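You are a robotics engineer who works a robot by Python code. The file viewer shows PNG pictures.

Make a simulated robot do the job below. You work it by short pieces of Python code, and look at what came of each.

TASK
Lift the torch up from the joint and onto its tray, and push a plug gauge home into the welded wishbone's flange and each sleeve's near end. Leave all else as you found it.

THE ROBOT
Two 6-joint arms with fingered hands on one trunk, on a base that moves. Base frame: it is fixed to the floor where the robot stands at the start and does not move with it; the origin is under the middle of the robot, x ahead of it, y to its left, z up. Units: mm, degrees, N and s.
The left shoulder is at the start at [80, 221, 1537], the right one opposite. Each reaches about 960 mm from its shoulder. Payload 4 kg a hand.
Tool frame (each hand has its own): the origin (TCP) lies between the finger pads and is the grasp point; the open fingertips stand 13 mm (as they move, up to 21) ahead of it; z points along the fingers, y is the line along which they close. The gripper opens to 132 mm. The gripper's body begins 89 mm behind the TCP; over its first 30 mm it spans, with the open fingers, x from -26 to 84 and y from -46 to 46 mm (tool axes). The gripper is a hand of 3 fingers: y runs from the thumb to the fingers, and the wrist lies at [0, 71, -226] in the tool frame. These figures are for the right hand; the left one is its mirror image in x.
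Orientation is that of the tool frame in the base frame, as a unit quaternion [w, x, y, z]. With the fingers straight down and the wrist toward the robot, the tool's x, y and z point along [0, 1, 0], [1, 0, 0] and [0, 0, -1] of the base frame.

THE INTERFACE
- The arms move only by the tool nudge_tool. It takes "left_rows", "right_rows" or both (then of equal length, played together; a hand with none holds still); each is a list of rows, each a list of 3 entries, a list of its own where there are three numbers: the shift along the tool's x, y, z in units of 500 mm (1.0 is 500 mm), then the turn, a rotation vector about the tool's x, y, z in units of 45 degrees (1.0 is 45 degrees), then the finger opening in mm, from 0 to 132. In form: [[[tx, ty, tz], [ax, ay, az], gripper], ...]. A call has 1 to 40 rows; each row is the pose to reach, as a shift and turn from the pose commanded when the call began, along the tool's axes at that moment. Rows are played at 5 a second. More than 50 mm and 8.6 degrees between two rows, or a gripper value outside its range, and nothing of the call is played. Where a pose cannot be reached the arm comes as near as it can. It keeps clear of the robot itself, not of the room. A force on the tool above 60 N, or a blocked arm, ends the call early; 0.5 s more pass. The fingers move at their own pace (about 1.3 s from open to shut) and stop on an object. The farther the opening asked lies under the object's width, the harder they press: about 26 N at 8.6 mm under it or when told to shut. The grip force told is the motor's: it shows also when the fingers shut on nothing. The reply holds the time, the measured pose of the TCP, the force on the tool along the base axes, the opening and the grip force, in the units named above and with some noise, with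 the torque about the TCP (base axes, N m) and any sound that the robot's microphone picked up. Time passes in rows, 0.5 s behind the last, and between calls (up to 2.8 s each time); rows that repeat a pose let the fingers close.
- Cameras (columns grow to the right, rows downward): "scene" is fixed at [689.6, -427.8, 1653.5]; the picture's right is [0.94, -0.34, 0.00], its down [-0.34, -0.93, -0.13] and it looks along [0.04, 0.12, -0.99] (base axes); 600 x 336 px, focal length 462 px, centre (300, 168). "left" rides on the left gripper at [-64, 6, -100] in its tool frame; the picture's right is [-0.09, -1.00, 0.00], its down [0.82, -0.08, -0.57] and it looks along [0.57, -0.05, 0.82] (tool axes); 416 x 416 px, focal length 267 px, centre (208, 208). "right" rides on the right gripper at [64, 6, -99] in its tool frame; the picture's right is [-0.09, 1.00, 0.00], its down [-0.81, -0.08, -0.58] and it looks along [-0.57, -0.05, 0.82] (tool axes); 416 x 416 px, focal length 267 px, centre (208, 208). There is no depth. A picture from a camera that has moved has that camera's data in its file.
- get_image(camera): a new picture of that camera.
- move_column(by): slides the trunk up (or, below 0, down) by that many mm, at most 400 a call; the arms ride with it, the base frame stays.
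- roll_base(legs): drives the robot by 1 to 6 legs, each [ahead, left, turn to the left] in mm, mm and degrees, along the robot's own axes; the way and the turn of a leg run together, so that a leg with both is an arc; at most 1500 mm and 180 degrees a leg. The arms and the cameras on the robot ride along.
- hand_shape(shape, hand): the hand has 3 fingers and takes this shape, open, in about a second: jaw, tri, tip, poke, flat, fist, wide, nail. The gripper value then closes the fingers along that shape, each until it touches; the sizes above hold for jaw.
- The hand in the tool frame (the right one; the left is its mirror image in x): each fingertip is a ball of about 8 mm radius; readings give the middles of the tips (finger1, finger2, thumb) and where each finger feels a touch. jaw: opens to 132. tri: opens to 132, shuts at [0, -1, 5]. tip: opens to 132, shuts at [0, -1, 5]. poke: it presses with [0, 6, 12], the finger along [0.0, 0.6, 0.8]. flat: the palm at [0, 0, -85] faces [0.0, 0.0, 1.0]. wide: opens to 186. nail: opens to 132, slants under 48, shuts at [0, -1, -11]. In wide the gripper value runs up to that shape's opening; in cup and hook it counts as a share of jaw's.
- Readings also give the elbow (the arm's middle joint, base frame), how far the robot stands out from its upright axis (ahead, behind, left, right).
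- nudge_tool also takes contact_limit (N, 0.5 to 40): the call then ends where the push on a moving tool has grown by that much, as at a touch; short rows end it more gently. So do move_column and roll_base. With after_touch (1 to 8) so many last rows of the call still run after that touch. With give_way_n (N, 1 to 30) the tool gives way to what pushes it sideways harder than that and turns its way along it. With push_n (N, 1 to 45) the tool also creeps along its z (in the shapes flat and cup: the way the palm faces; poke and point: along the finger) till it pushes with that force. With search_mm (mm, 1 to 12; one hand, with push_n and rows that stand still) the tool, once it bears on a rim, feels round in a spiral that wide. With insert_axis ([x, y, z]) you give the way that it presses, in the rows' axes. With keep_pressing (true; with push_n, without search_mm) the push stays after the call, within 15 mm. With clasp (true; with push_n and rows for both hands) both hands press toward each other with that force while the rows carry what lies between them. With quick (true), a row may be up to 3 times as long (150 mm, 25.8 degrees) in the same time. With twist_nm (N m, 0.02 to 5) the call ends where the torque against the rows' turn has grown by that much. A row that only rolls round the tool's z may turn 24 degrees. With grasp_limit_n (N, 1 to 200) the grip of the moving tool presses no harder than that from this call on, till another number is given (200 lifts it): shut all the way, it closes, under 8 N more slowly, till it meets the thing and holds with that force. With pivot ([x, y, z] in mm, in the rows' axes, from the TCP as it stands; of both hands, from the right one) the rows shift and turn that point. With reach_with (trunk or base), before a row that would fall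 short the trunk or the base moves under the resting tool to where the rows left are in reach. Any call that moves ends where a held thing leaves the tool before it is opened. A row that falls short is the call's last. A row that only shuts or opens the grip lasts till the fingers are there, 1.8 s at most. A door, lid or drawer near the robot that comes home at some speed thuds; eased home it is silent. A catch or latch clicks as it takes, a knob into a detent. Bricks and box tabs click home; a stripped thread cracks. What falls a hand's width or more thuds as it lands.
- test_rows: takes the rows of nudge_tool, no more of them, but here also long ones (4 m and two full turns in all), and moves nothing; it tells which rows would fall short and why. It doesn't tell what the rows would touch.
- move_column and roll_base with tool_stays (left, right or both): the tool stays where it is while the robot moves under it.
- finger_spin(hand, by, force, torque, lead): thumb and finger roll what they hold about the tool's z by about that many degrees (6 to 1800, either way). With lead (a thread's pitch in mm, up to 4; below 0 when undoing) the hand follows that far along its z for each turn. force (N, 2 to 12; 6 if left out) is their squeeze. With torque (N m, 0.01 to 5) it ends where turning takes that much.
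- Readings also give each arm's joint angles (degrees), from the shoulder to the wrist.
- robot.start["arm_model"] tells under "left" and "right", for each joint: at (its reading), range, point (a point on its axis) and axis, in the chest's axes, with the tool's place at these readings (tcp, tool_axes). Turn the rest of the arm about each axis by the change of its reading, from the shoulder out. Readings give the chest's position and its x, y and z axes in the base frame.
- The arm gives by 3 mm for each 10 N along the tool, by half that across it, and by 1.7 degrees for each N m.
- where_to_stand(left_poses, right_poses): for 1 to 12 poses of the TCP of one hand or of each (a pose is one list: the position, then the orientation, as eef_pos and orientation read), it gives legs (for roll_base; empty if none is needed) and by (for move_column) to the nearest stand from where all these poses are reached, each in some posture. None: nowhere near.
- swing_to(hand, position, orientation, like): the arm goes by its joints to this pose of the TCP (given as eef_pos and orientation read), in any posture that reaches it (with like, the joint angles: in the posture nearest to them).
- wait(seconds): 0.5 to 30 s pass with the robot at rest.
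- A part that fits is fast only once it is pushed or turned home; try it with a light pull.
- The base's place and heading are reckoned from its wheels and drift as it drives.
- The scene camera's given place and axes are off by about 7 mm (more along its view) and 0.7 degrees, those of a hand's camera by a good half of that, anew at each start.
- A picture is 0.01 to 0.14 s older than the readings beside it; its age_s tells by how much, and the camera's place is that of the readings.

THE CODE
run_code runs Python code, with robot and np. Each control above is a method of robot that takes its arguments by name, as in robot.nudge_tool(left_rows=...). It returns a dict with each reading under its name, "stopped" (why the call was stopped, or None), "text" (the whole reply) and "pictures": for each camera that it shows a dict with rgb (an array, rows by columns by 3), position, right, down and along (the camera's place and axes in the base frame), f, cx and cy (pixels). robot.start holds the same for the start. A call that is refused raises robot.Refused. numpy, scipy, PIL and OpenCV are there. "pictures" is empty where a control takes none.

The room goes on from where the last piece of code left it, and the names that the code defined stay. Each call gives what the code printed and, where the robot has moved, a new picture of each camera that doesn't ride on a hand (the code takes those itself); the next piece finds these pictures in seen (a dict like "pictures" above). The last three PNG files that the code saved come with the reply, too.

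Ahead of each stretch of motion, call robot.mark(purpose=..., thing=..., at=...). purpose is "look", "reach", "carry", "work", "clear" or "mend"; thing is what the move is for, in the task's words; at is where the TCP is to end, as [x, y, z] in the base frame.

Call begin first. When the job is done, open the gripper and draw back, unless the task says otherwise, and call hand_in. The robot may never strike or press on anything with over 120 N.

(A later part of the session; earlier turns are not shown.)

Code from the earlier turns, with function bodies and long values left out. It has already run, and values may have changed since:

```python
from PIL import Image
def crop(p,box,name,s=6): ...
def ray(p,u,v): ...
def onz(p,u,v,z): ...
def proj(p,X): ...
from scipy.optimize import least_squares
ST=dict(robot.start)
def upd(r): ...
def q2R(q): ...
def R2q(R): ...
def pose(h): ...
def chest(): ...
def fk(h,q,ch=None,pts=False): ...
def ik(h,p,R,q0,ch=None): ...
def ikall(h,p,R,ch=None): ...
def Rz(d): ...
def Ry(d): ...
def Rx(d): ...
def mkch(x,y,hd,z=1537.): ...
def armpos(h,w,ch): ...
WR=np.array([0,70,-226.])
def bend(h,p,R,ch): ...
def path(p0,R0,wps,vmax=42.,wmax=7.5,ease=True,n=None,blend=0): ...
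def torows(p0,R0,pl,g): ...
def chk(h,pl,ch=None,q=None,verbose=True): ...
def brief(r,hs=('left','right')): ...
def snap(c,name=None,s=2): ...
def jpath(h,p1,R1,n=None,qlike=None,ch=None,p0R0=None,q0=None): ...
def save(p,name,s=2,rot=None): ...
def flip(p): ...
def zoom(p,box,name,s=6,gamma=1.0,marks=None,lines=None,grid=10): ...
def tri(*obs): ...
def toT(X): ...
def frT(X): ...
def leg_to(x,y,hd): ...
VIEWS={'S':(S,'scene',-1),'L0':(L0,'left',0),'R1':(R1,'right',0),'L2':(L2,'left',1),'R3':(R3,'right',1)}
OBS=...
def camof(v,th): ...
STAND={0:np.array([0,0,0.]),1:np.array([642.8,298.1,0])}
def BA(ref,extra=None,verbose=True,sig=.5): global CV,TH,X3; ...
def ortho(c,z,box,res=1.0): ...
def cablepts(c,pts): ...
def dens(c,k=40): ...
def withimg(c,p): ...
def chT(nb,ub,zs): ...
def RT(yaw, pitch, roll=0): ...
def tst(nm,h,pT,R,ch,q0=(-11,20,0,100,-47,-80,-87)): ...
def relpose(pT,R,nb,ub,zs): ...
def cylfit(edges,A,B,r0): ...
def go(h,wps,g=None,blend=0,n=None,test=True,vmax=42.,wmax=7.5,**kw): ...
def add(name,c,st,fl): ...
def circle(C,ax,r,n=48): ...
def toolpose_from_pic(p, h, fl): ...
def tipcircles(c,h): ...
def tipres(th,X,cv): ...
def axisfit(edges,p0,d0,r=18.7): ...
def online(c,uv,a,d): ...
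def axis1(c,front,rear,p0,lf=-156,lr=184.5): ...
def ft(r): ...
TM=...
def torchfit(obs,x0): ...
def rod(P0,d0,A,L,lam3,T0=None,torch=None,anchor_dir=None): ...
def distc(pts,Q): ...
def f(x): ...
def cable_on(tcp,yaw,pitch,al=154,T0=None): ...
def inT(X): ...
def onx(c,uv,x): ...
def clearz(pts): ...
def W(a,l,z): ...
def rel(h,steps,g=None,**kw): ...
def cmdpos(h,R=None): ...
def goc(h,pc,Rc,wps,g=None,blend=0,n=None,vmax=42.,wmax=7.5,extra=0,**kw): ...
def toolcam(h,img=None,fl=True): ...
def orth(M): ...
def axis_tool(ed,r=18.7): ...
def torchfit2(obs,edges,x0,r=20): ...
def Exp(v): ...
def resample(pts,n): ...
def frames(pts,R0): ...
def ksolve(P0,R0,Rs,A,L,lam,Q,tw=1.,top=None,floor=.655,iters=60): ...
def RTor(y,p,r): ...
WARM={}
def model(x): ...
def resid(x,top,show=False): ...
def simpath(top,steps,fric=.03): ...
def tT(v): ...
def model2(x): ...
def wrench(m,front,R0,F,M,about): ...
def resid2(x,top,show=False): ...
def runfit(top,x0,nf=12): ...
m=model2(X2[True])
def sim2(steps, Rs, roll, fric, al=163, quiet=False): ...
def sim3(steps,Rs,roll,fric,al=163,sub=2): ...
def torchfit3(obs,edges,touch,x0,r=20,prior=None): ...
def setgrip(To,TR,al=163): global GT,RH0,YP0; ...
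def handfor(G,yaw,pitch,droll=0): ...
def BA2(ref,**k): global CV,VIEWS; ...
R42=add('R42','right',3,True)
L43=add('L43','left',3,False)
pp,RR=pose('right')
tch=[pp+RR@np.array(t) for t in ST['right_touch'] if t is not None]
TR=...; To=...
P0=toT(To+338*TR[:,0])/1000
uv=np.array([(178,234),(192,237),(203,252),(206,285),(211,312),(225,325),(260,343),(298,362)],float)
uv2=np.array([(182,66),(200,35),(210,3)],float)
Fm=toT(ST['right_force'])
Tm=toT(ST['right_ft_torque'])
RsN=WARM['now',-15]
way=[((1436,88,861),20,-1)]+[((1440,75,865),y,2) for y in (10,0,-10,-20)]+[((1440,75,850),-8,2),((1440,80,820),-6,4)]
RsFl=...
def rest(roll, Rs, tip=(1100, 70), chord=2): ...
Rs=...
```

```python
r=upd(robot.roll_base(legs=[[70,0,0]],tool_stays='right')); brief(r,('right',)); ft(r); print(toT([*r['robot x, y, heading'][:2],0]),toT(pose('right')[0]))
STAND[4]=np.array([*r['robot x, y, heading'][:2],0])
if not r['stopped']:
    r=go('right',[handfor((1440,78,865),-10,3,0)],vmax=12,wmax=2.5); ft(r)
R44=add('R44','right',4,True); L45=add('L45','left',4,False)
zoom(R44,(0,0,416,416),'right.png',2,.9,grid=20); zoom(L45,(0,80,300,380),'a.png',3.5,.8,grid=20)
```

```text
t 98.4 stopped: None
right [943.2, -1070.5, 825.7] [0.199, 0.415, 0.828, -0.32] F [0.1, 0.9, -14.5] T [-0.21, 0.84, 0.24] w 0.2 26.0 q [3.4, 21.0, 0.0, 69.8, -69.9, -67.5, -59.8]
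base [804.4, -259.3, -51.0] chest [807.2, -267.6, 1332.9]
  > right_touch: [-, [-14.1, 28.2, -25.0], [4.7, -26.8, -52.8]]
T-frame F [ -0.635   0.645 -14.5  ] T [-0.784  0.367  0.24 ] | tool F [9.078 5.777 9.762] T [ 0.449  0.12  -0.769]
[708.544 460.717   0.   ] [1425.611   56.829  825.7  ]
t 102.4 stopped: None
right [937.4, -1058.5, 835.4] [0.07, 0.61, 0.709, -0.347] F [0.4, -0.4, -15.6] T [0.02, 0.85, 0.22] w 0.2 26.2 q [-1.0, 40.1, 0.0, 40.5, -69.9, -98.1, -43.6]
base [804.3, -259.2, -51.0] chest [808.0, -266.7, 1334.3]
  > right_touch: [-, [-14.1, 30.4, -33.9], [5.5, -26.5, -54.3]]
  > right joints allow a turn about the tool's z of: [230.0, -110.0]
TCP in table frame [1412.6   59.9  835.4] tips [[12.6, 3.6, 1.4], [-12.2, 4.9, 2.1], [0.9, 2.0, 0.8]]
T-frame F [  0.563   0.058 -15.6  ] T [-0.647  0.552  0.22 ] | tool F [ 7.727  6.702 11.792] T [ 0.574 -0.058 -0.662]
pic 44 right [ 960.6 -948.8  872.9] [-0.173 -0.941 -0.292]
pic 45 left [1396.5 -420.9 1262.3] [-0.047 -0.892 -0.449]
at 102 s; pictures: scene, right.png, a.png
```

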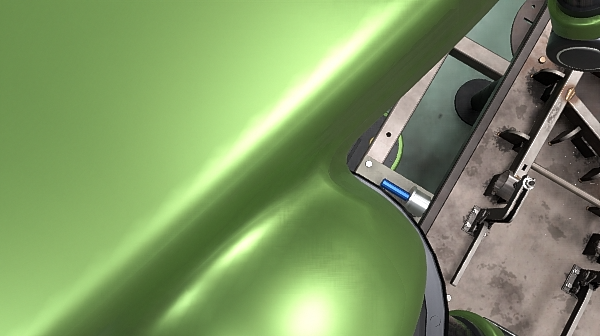

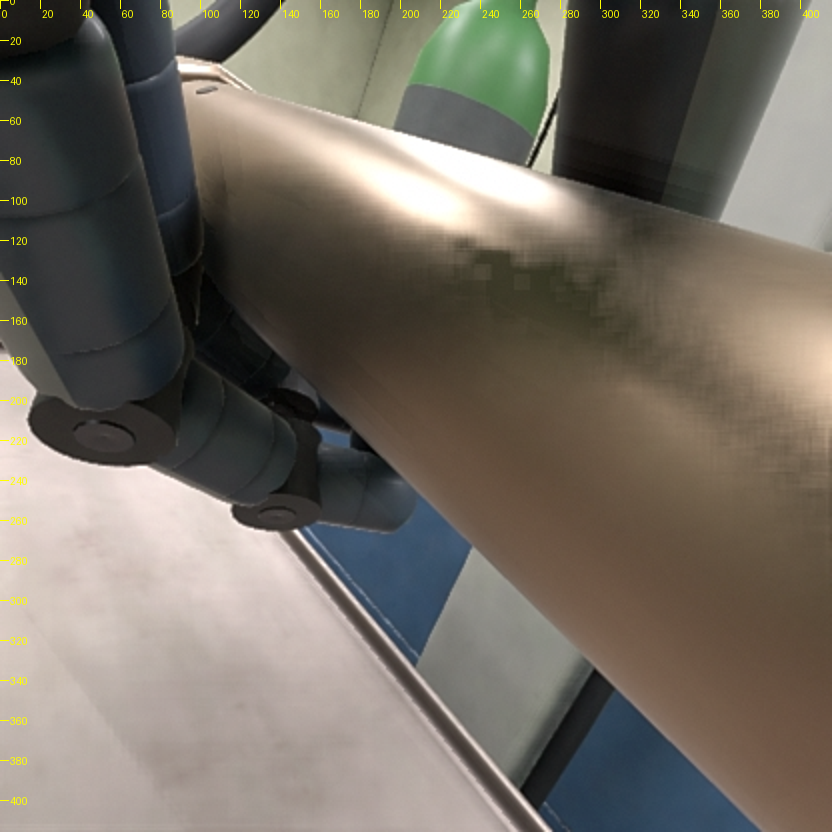

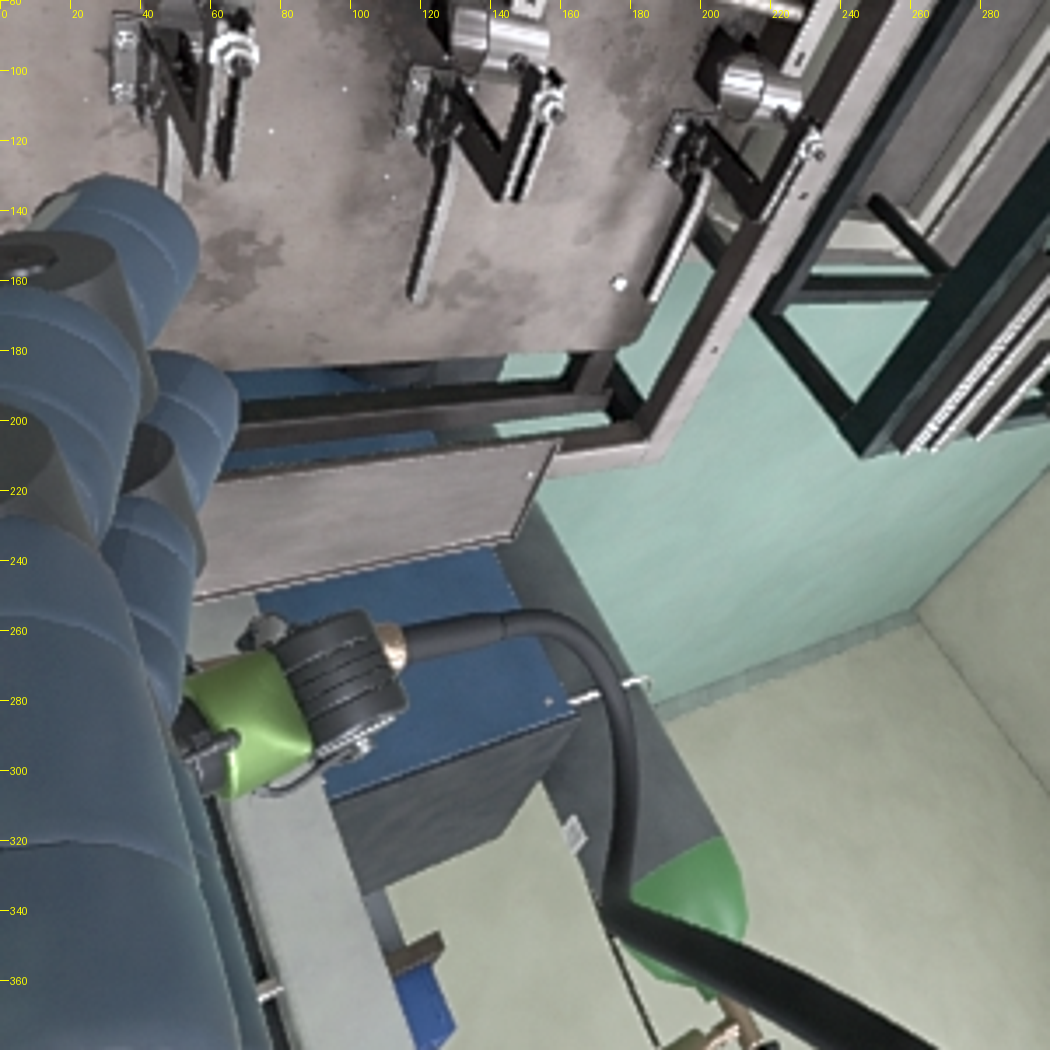

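```python
OBS['lever3']['L45']=(118.5,165.5); OBS['boltD']['L45']=(177,161); OBS['trayFL']['L45']=(160,205.5); OBS['trayFR']['L45']=(147.5,235); OBS['trayBolt']['L45']=(151.3,215.5); OBS['clamp2Top']['L45']=(68.5,97)
OBS['clamp3Top']=dict(L45=(159,111.5),L41=(185.5,115),L37=(150,71)); OBS['clamp4Top']=dict(L45=(233,123.5),L41=(249.5,125))
BA2(4,verbose=False); print({k:TH[k].round(2) for k in TH if k not in VIEWS}); print([toT(X3[k]).round() for k in('trayFL','trayFR','trayBolt')])
L45=CV['L45'];R44=CV['R44']
pp,RR=pose('right'); tch=[pp+RR@np.array(t) for t in ST['right_touch'] if t is not None]
TM['screw']=[183.6,0,20]
To,TR=torchfit3([('relief',L45,(144,259)),('collar',L45,(115,264)),('screw',R44,(103.5,44.5))],[(R44,130,48),(R44,410,125),(R44,150,175),(R44,378,412)],tch,[1275,80,865,0,0,-30])
print('dir tool',RR.T@TR[:,0], 'along of touches',[(t-To)@TR[:,0] for t in tch]); setgrip(To,TR)
for k in ('tip','bend','front','collar','relief'): print(k,toT(To+TR@np.array(TM[k])).round())
P0=toT(To+338*TR[:,0])/1000; Rs=RsN
uv=np.array([(156,258),(170,268),(178,290),(178,320),(176,340),(195,352),(230,368),(258,380)],float)
for ro in (-15,-30,-45,-60):
    R0=RTor(*YP0,ro); pts,F,M,Rs,E=ksolve(P0,R0,Rs,m['A'],m['L'],m['lam'],m['Q'],m['tw'],m['top']); U=np.array([proj(L45,frT(q*1000)) for q in pts[:16]])
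    print(ro,[x.round(2) for x in wrench(m,toT(To),R0,F,M,toT(pp))],np.linalg.norm(distc(U,uv),axis=1).round(),'about axis %.2f'%(wrench(m,toT(To),R0,F,M,toT(To))[1]@R0[:,0])); WARM['now',ro]=Rs
Fm=toT(ST['right_force']); Tm=toT(ST['right_ft_torque']); print('measured about axis',(Tm+np.cross(toT(pp-To)/1000,Fm))@toT(TR[:,0]))
print('hand x',toT(RR[:,0]),'y',toT(RR[:,1]),'z',toT(RR[:,2]))
```

```text
{'scene': array([-1.43, 10.29, -2.  , -1.1 ,  0.2 ,  0.31]), 'left': array([-1.12,  0.18,  2.38, -0.29,  0.08,  0.09]), 'right': array([-4.9 ,  2.88, -0.46,  0.2 , -0.07,  0.18]), 'st0': array([12.91, -2.07,  0.65]), 'st1': array([ 4.81, -2.63, -0.25]), 'st2': array([-1.63, -3.57, -0.02]), 'st3': array([ 0.04, -2.92, -0.  ])}
[array([1729.,  156.,  728.]), array([1725.,   -9.,  733.]), array([1716.,   96.,  722.])]
front [1283.3   92.9  865.4] yaw,pitch(rear down +),roll [ -2.9  -2.4 -36. ] [ 0.4 -0.1 -0.1  0.8  0.   0.1 -0.4 -0.3 -1.5  0.3  0.1 -0.6 -0.1]
dir tool [-0.825  0.51   0.242] along of touches [np.float64(148.3734848923193), np.float64(98.23761694941099)]
G [1446.   85.  872.] (-2.861872882895045, -2.441061346947354)
tip [1106.  168.  810.]
bend [1200.  100.  859.]
front [1283.   93.  865.]
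collar [1520.   81.  876.]
relief [1621.   76.  880.]
-15 [array([ -0.11,   1.83, -14.23]), array([-0.79,  0.56,  0.3 ])] [ 0.  2.  4.  8.  2.  3.  4. 11.] about axis -0.36
-30 [array([ -0.01,   1.33, -14.64]), array([-0.69,  0.68,  0.21])] [ 1.  3.  3.  0. 10. 13.  8.  3.] about axis -0.28
-45 [array([  0.08,   0.87, -14.95]), array([-0.62,  0.78,  0.13])] [ 1.  5. 10.  1. 16. 29. 26. 22.] about axis -0.22
-60 [array([  0.14,   0.44, -15.17]), array([-0.58,  0.9 ,  0.05])] [ 1.  8. 19. 20. 35. 40. 56. 53.] about axis -0.20
measured about axis -0.2463443701894157
hand x [-0.789  0.324 -0.523] y [ 0.564  0.718 -0.407] z [ 0.244 -0.616 -0.749]
at 102 s; pictures: none, as the robot has not moved
```

```python
for G,y,p,dr in [((1410,75,875),-8,1,-25),((1400,75,880),-10,1,-30),((1390,75,880),-10,1,-35)]:
    p_,R_=handfor(G,y,p,dr); tst('%d %d'%(G[0],dr),'right',toT(p_),R_,chT(708,460,1334),q0=ST['right_joint angles']); print('   wrist',toT(p_+R_@WR).round(),'cam',toT(p_+R_@[84,46,-100]).round())
r=go('right',[handfor((1400,75,880),-10,1,-30)],vmax=12,wmax=2.5); ft(r)
R46=add('R46','right',4,True); L47=add('L47','left',4,False)
zoom(R46,(0,0,416,416),'right.png',2,.9,grid=20); zoom(L47,(0,80,300,380),'a.png',3.5,.8,grid=20)
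```

```text
1410 -25   [  -3.   48.    0.   12.  -86. -109.  -27.] err 13 elbow [1094.  256. 1114.]
   wrist [1385.  272.  904.] cam [1317.  164.  820.]
1400 -30   [  -3.   47.    0.   12.  -89. -113.  -27.] err 17 elbow [1090.  258. 1110.]
   wrist [1382.  274.  892.] cam [1309.  162.  818.]
1390 -35   [  -3.   46.    0.   12.  -93. -115.  -27.] err 18 elbow [1084.  258. 1102.]
   wrist [1372.  275.  875.] cam [1298.  156.  813.]
right hand would fall short: row 11, 12, 13, 14, 15 (row 11: the arm is stretched; short by 6.0 mm and 4.0 degrees; the last pose is in reach with the trunk moved by -150.0 mm; with reach_with the robot looks for a place from which the rows are in reach)
right fingertips at the last pose, as now bent (base frame): [[886.0, -1022.0, 851.0], [897.0, -1040.0, 864.0], [891.0, -1029.0, 860.0]]
right maxerr 13.5 min [  -3.   41.    0.   12.  -89. -113.  -42.] max [ -1.  50.   0.  37. -70. -98. -27.] end [  -3.   47.    0.   12.  -89. -113.  -27.] maxstep 6.0
Traceback (most recent call last):
  File "code87", line 4, in <module>
    r=go('right',[handfor((1400,75,880),-10,1,-30)],vmax=12,wmax=2.5); ft(r)
                                                                       ~~^^^
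  File "code37", line 4, in ft
    p0,R0=pose('right'); print('T-frame F',toT(r['right_force']),'T',toT(r['right_ft_torque']),'| tool F',R0.T@np.array(r['right_force']),'T',R0.T@np.array(r['right_ft_torque']))
                                               ~^^^^^^^^^^^^^^^
TypeError: 'NoneType' object is not subscriptable
at 102 s; pictures: scene
```

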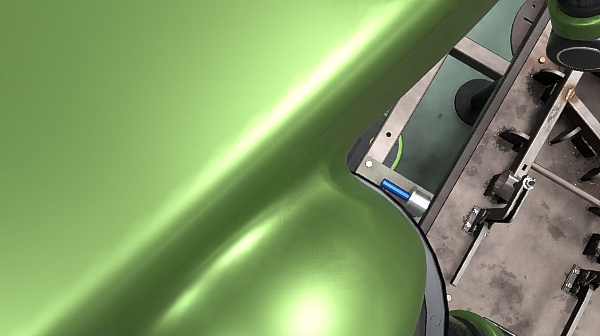

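```python
r=rel('right',[(0,0,0)]*6,g=[6,12,18,18,8,0]); ft(r)
R46=add('R46','right',4,True); L47=add('L47','left',4,False)
zoom(R46,(0,0,416,416),'right.png',2,.9,grid=20); zoom(L47,(0,80,300,380),'a.png',3.5,.8,grid=20)
```

```text
t 105.0 stopped: None
right [938.0, -1058.4, 832.1] [0.065, 0.605, 0.711, -0.351] F [1.0, 0.3, -7.6] T [0.32, 0.65, 0.3] w 10.6 26.1 q [-1.0, 40.7, 0.0, 38.5, -70.5, -97.7, -42.9]
base [804.3, -259.2, -51.0] chest [807.8, -266.8, 1334.3]
  > right_touch: [-, [-15.1, 31.6, -18.3], [5.7, -30.5, -57.8]]
  > right joints allow a turn about the tool's z of: [230.0, -110.0]
TCP in table frame [1412.9   60.4  832.1] tips [[11.8, 1.4, 1.0], [-12.3, 15.0, 2.8], [0.3, -3.4, -1.9]]
T-frame F [ 0.398  0.965 -7.6  ] T [-0.303  0.658  0.3  ] | tool F [3.92  4.112 5.155] T [ 0.292  0.177 -0.706]
pic 46 right [ 958.5 -948.6  868.7] [-0.171 -0.941 -0.291]
pic 47 left [1396.4 -420.9 1262.3] [-0.047 -0.892 -0.45 ]
at 105 s; pictures: scene, right.png, a.png
```

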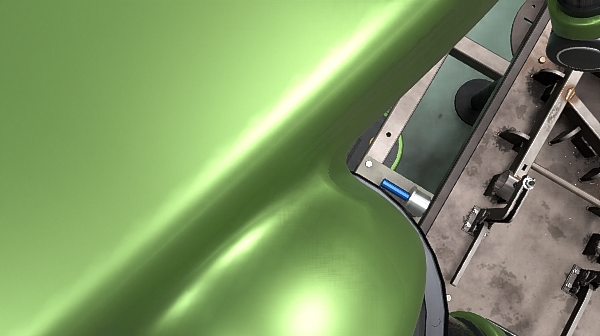

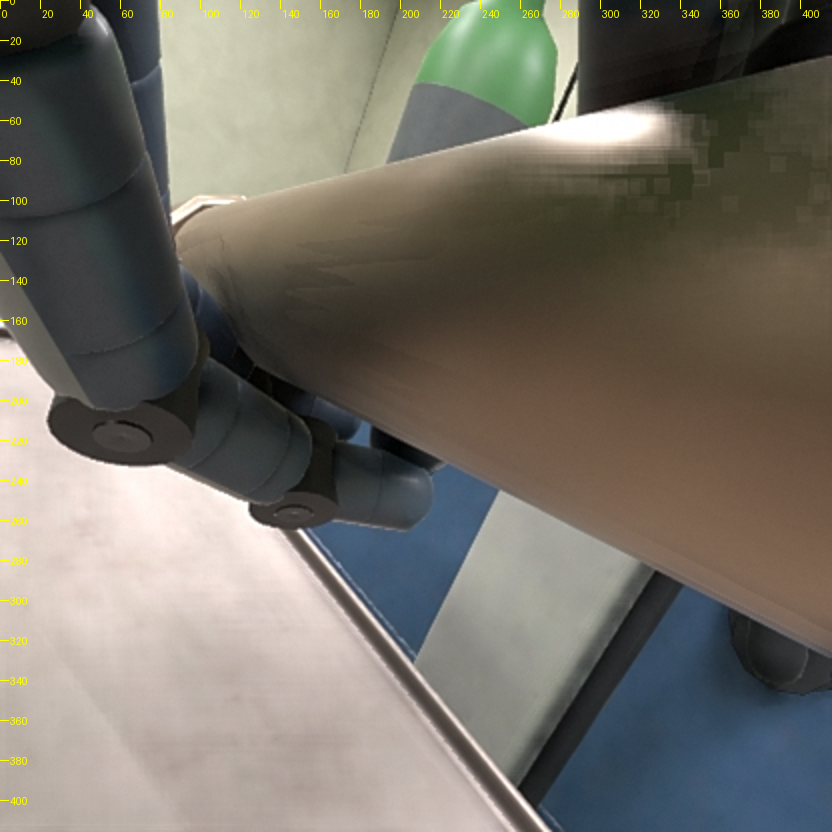

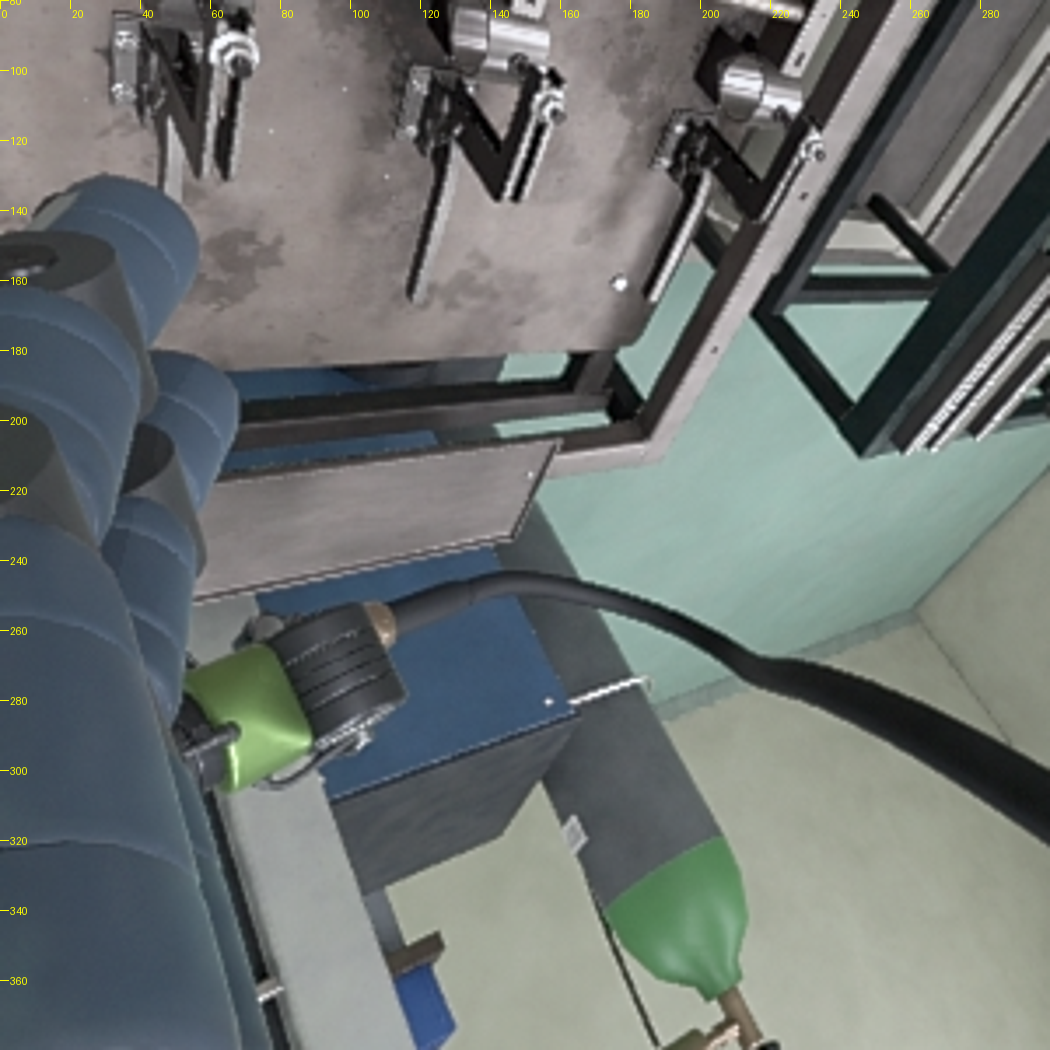

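```python
r=upd(robot.wait(seconds=0.5)); brief(r,('right',)); ft(r); print(r['right_fingertips'])
R48=add('R48','right',4,True); L49=add('L49','left',4,False)
zoom(R48,(0,0,416,416),'right.png',2,.9,grid=20); zoom(L49,(0,180,300,380),'a.png',4,.8,grid=20)
```

```text
t 106.9 stopped: None
right [938.0, -1058.3, 832.0] [0.065, 0.605, 0.712, -0.351] F [0.4, 1.7, -8.3] T [0.34, 0.65, 0.26] w 8.9 26.1 q [-1.0, 40.7, 0.0, 38.5, -70.5, -97.6, -43.0]
base [804.3, -259.2, -51.0] chest [807.8, -266.7, 1334.3]
  > right_touch: [-, [-15.3, 31.0, -17.7], [5.5, -29.9, -58.0]]
T-frame F [-1.067  1.383 -8.3  ] T [-0.29   0.674  0.26 ] | tool F [5.574 3.894 5.07 ] T [ 0.307  0.213 -0.683]
[[11.8, 1.4, 1.0], [-11.6, 13.2, 2.6], [-0.4, -3.3, -0.6]]
pic 48 right [ 958.4 -948.5  868.6] [-0.17  -0.941 -0.291]
pic 49 left [1396.4 -421.  1262.3] [-0.047 -0.892 -0.45 ]
at 107 s; pictures: scene, right.png, a.png
```

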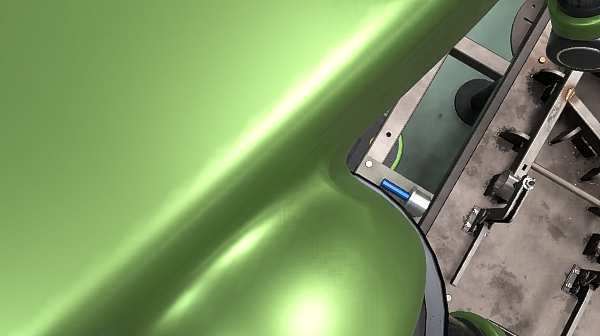

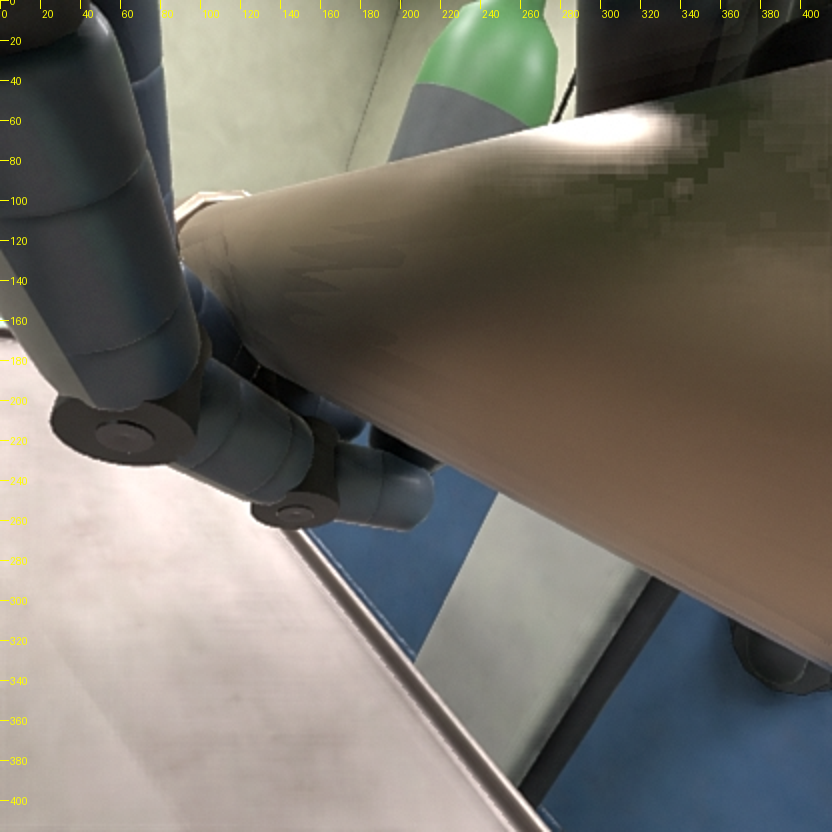

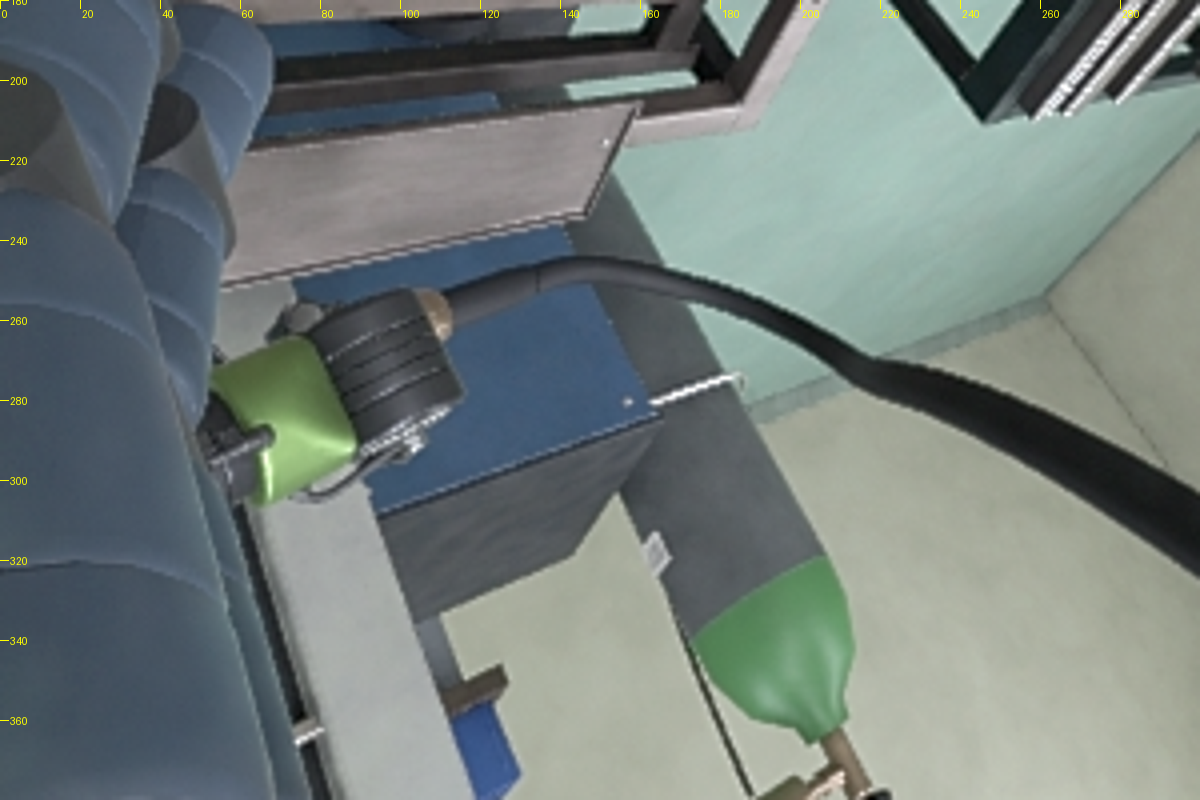

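```python
print('left force',ST['left_force'],ST['left_ft_torque'])
pp,RR=pose('right'); tch=[pp+RR@np.array(t) for t in ST['right_touch'] if t is not None]
TM['trig']=[63.5,-24,0]
To,TR=torchfit3([('relief',L49,(134.5,249)),('collar',L49,(111.5,257)),('trig',R48,(387,327))],[(R48,130,97),(R48,410,31),(R48,150,191),(R48,412,331)],tch,[1283,70,880,0,10,-130])
print('dir tool',RR.T@TR[:,0], 'along of touches',[(t-To)@TR[:,0] for t in tch]); setgrip(To,TR)
for k in ('tip','bend','front','trig','collar','relief'): X=To+TR@np.array(TM[k]); print(k,toT(X).round(),'tool',(RR.T@(X-pp)).round())
P0=toT(To+338*TR[:,0])/1000; Rs=RsFl
uv=np.array([(150,247),(175,252),(200,263),(218,274),(240,281),(270,296),(298,313)],float)
for ro in (-100,-115,-130,-145,-160):
    R0=RTor(*YP0,ro); pts,F,M,Rs,E=ksolve(P0,R0,Rs,m['A'],m['L'],m['lam'],m['Q'],m['tw'],m['top'],floor=.5); U=np.array([proj(L49,frT(q*1000)) for q in pts[:16]])
    print(ro,[x.round(2) for x in wrench(m,toT(To),R0,F,M,toT(pp))],np.linalg.norm(distc(U,uv),axis=1).round(),(pts[1:5]*1000).round().tolist()); WARM['now',ro]=Rs
print([toT(x).round() for x in fk('right',ST['right_joint angles'],None,True)[2]])
```

```text
left force [0.4, -0.2, 0.6] [0.02, -0.03, -0.02]
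front [1281.4   97.7  888.3] yaw,pitch(rear down +),roll [  -6.5   11.4 -281. ] [-1.1 -0.7 -3.7  1.2 -0.1 -0.1 -2.5  1.2 -0.6 -0.2 -0.7 -0.5 -1.5]
dir tool [-0.708  0.544  0.45 ] along of touches [np.float64(163.0334696323981), np.float64(97.04588481110721)]
G [1440.   80.  856.] (-6.5024001790093156, 11.410960238773665)
tip [1121.  132. 1003.] tool [ 167. -183. -242.]
bend [1200.  108.  909.] tool [ 144. -116. -137.]
front [1281.   98.  888.] tool [ 87. -70. -97.]
trig [1338.   87.  853.] tool [ 57. -31. -50.]
collar [1512.   71.  841.] tool [-81.  59.  10.]
relief [1611.   60.  821.] tool [-152.  114.   55.]
-100 [array([ -0.4 ,   0.71, -14.27]), array([-0.43,  0.74,  0.26])] [ 6. 19. 35. 46. 43. 39. 36.] [[1687.0, 61.0, 806.0], [1761.0, 85.0, 812.0], [1813.0, 135.0, 842.0], [1840.0, 198.0, 878.0]]
-115 [array([ -0.43,   0.77, -14.  ]), array([-0.34,  0.66,  0.26])] [ 6. 22. 41. 54. 49. 44. 40.] [[1687.0, 63.0, 804.0], [1757.0, 96.0, 804.0], [1804.0, 155.0, 825.0], [1828.0, 224.0, 852.0]]
-130 [array([ -0.47,   0.87, -13.69]), array([-0.22,  0.56,  0.28])] [ 7. 24. 46. 57. 51. 44. 40.] [[1686.0, 66.0, 802.0], [1753.0, 105.0, 795.0], [1794.0, 170.0, 808.0], [1812.0, 242.0, 829.0]]
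-145 [array([ -0.51,   1.  , -13.33]), array([-0.09,  0.46,  0.3 ])] [ 7. 26. 50. 57. 49. 42. 37.] [[1685.0, 67.0, 800.0], [1748.0, 111.0, 787.0], [1783.0, 181.0, 792.0], [1796.0, 256.0, 809.0]]
-160 [array([ -0.56,   1.16, -12.92]), array([0.04, 0.35, 0.32])] [ 8. 28. 53. 54. 46. 38. 32.] [[1684.0, 68.0, 798.0], [1743.0, 116.0, 778.0], [1771.0, 188.0, 778.0], [1779.0, 265.0, 791.0]]
[array([ 793.,  241., 1438.]), array([ 793.,  240., 1335.]), array([ 866.,  242., 1249.]), array([1066.,  246., 1074.]), array([1166.,  248., 1016.]), array([1394.,  253.,  972.]), array([1382.,  187.,  951.])]
at 107 s; pictures: none, as the robot has not moved
```

```python
To,TR=torchfit3([('relief',L49,(134.5,249)),('collar',L49,(111.5,257))],[(R48,130,97),(R48,410,31),(R48,150,191),(R48,412,331)],tch,[1283,70,880,0,10,-130])
print('dir tool',RR.T@TR[:,0], 'along of touches',[(t-To)@TR[:,0] for t in tch]); setgrip(To,TR)
for k in ('front','collar','relief'): X=To+TR@np.array(TM[k]); print(k,toT(X).round(),'tool',(RR.T@(X-pp)).round())
P0=toT(To+338*TR[:,0])/1000; Rs=RsFl; lines=[]
for ro in (-160,-120,-90,-60):
    R0=RTor(*YP0,ro); pts,F,M,Rs,E=ksolve(P0,R0,Rs,m['A'],m['L'],m['lam'],m['Q'],m['tw'],m['top'],floor=.5); lines.append([frT(q*1000) for q in pts[:14]])
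    print(ro,[x.round(2) for x in wrench(m,toT(To),R0,F,M,toT(pp))],(pts[1:12:2]*1000).round().tolist())
zoom(L49,(0,100,416,416),'a.png',3,.8,grid=20,lines=lines)
zoom(R48,(0,0,416,416),'b.png',2.5,.5,grid=20)
```

```text
front [1301.8  101.7  886.3] yaw,pitch(rear down +),roll [ -10.9   12.6 -130. ] [ 0.3 -0.2 -0.2  0.5  0.  -0.2 -0.5 -0.2  0.1 -0.5  0. ]
dir tool [-0.708  0.491  0.507] along of touches [np.float64(142.94758248376957), np.float64(77.8697197222861)]
G [1458.   72.  851.] (-10.898660706335997, 12.610769214292223)
front [1302.  102.  886.] tool [ 73. -55. -93.]
collar [1529.   58.  835.] tool [-95.  62.  27.]
relief [1626.   39.  812.] tool [-166.  111.   79.]
-160 [array([ -0.75,   1.47, -12.52]), array([0.2 , 0.43, 0.48])] [[1700.0, 44.0, 789.0], [1788.0, 164.0, 779.0], [1771.0, 299.0, 843.0], [1694.0, 384.0, 949.0], [1627.0, 460.0, 1067.0], [1578.0, 534.0, 1194.0]]
-120 [array([ -0.61,   1.09, -13.56]), array([-0.14,  0.72,  0.41])] [[1702.0, 40.0, 795.0], [1816.0, 133.0, 821.0], [1815.0, 262.0, 897.0], [1731.0, 358.0, 986.0], [1652.0, 447.0, 1086.0], [1594.0, 532.0, 1203.0]]
-90 [array([ -0.54,   1.01, -14.08]), array([-0.34,  0.87,  0.4 ])] [[1702.0, 34.0, 799.0], [1828.0, 89.0, 858.0], [1832.0, 201.0, 956.0], [1744.0, 305.0, 1031.0], [1661.0, 407.0, 1114.0], [1600.0, 506.0, 1218.0]]
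-60 [array([ -0.51,   1.29, -14.21]), array([-0.46,  0.84,  0.45])] [[1702.0, 27.0, 802.0], [1817.0, 25.0, 895.0], [1804.0, 103.0, 1020.0], [1714.0, 214.0, 1082.0], [1639.0, 332.0, 1148.0], [1587.0, 446.0, 1241.0]]
at 107 s; pictures: a.png, b.png
```

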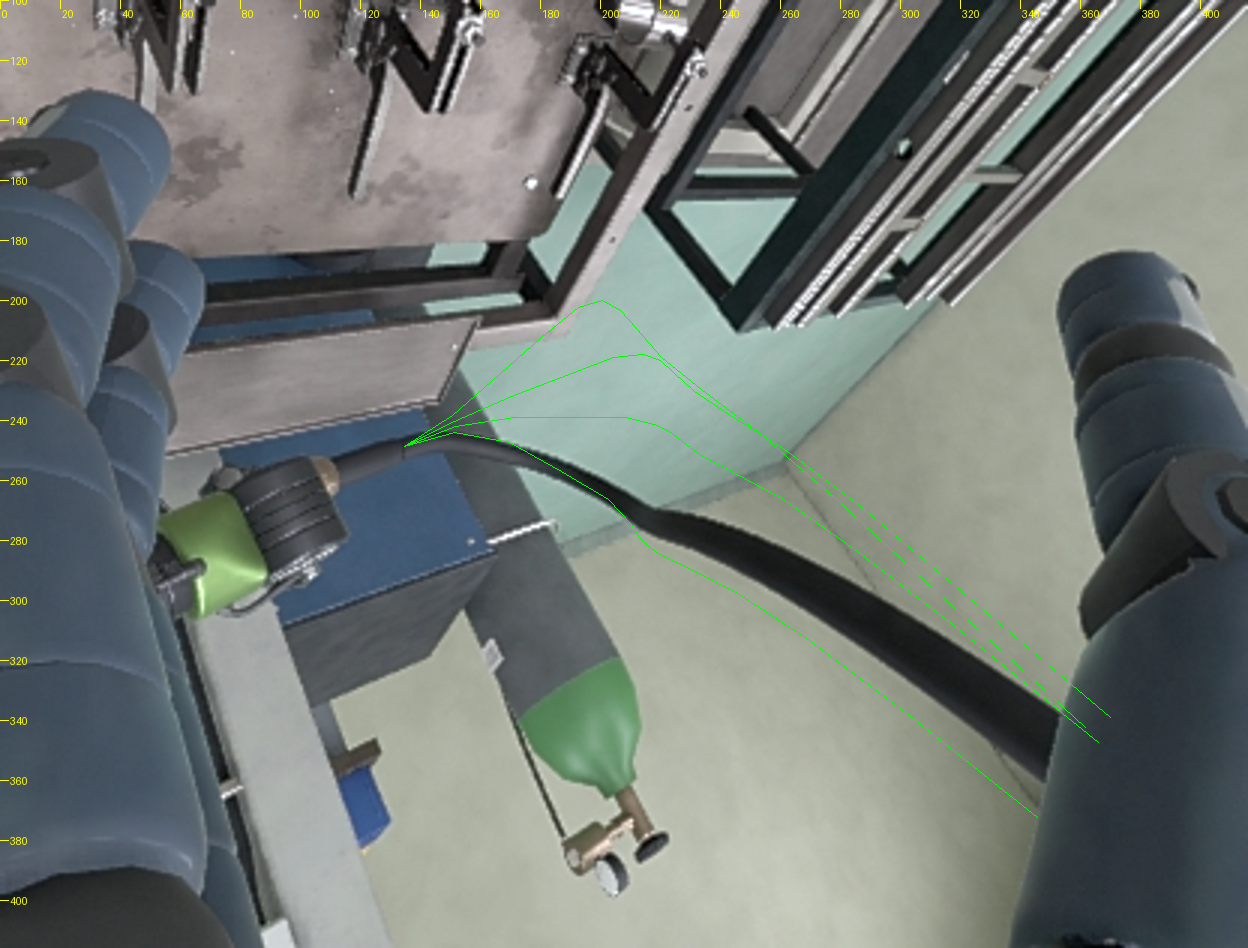

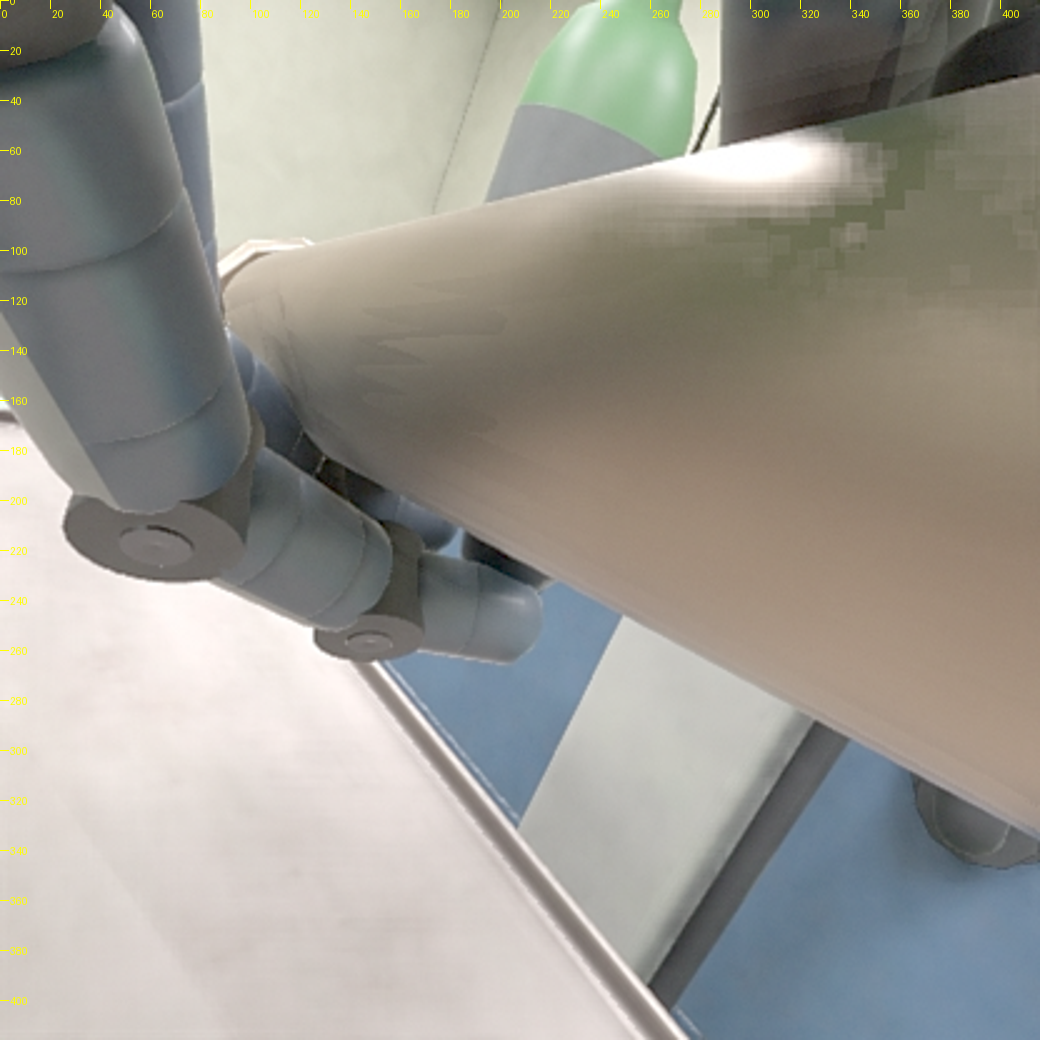

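```python
robot.mark(purpose='carry',thing='torch',at=(pose('right')[0]-[0,0,72]).round().tolist())
r=upd(robot.move_column(by=-70,contact_limit=6)); brief(r,('right',)); ft(r); print(toT(pose('right')[0]),r['right_fingertips'])
R50=add('R50','right',4,True); L51=add('L51','left',4,False)
zoom(R50,(0,0,416,416),'right.png',2,.9,grid=20); zoom(L51,(0,180,300,380),'a.png',4,.8,grid=20)
```

```text
t 111.9 stopped: None
right [938.2, -1057.9, 761.9] [0.067, 0.605, 0.711, -0.352] F [0.5, 0.5, -8.2] T [0.23, 0.6, 0.3] w 8.1 26.1 q [-1.1, 40.4, 0.0, 39.1, -70.5, -97.6, -43.0]
base [804.3, -259.2, -51.0] chest [809.4, -266.5, 1264.6]
  > right_touch: [-, [-14.9, 29.9, -19.1], [6.5, -29.6, -58.4]]
T-frame F [-0.073  0.703 -8.2  ] T [-0.321  0.557  0.3  ] | tool F [4.551 3.904 5.638] T [ 0.272  0.095 -0.648]
[1412.68    60.895  761.9  ] [[11.8, 1.4, 1.0], [-12.1, 10.7, 2.1], [-0.4, -3.3, -0.6]]
pic 50 right [ 959.2 -947.6  800. ] [-0.169 -0.942 -0.291]
pic 51 left [1396.1 -420.6 1191.9] [-0.048 -0.892 -0.45 ]
at 112 s; pictures: scene, right.png, a.png
```

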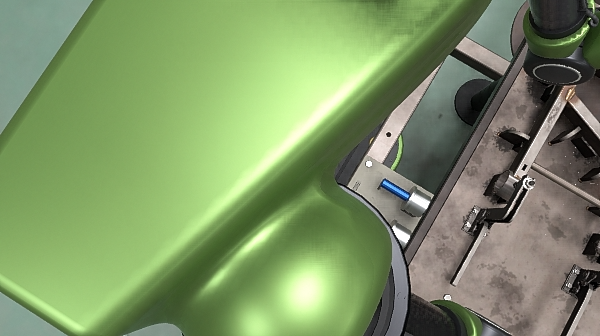

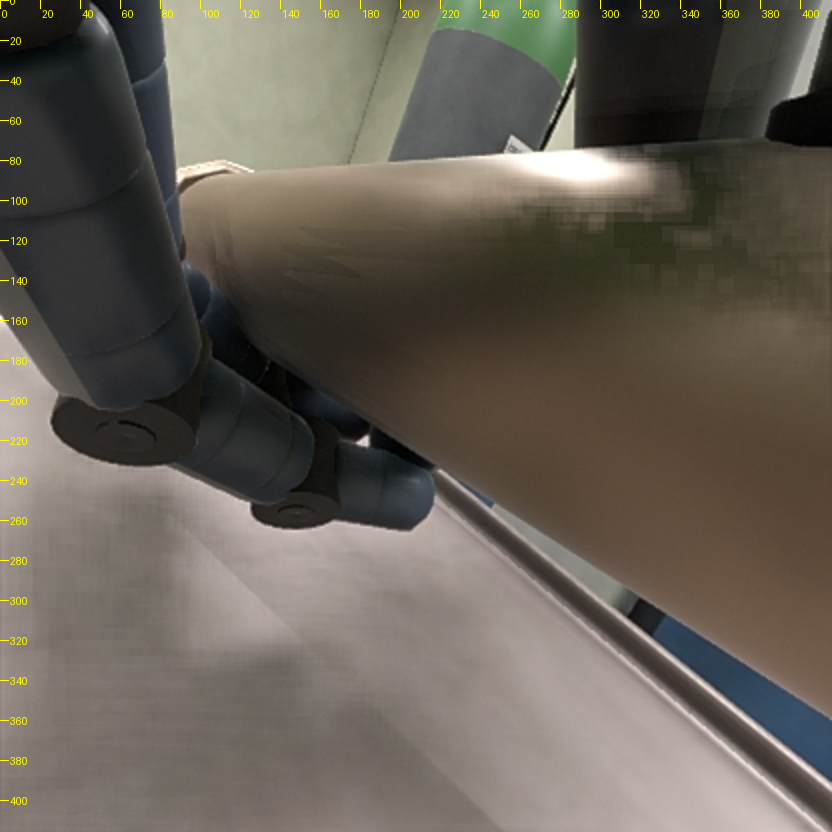

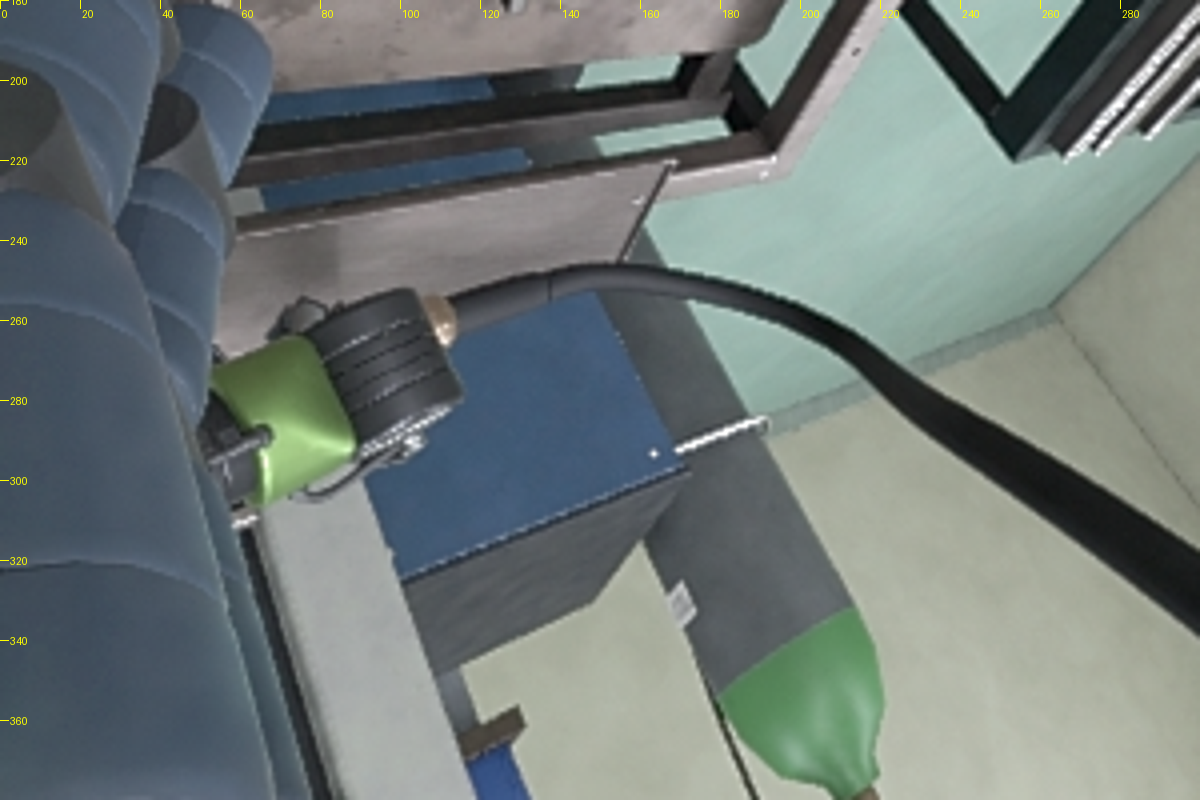

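```python
add('R52','right',4,True); add('L53','left',4,False)
zoom(CV['R52'],(0,0,416,416),'a.png',s=2.4,gamma=.7,grid=20)
zoom(CV['L53'],(0,150,416,416),'b.png',s=3.2,gamma=.7,grid=20)
sc=robot.get_image(camera='scene'); 
sp=sc['pictures']['scene'] if 'pictures' in sc else sc
Image.fromarray(sp['rgb']).resize((1200,672),Image.BICUBIC).save('c.png')
```

```text
pic 52 right [ 959.2 -947.6  800. ] [-0.169 -0.942 -0.291]
pic 53 left [1396.1 -420.6 1191.9] [-0.048 -0.892 -0.45 ]
at 112 s; pictures: a.png, b.png, c.png
```

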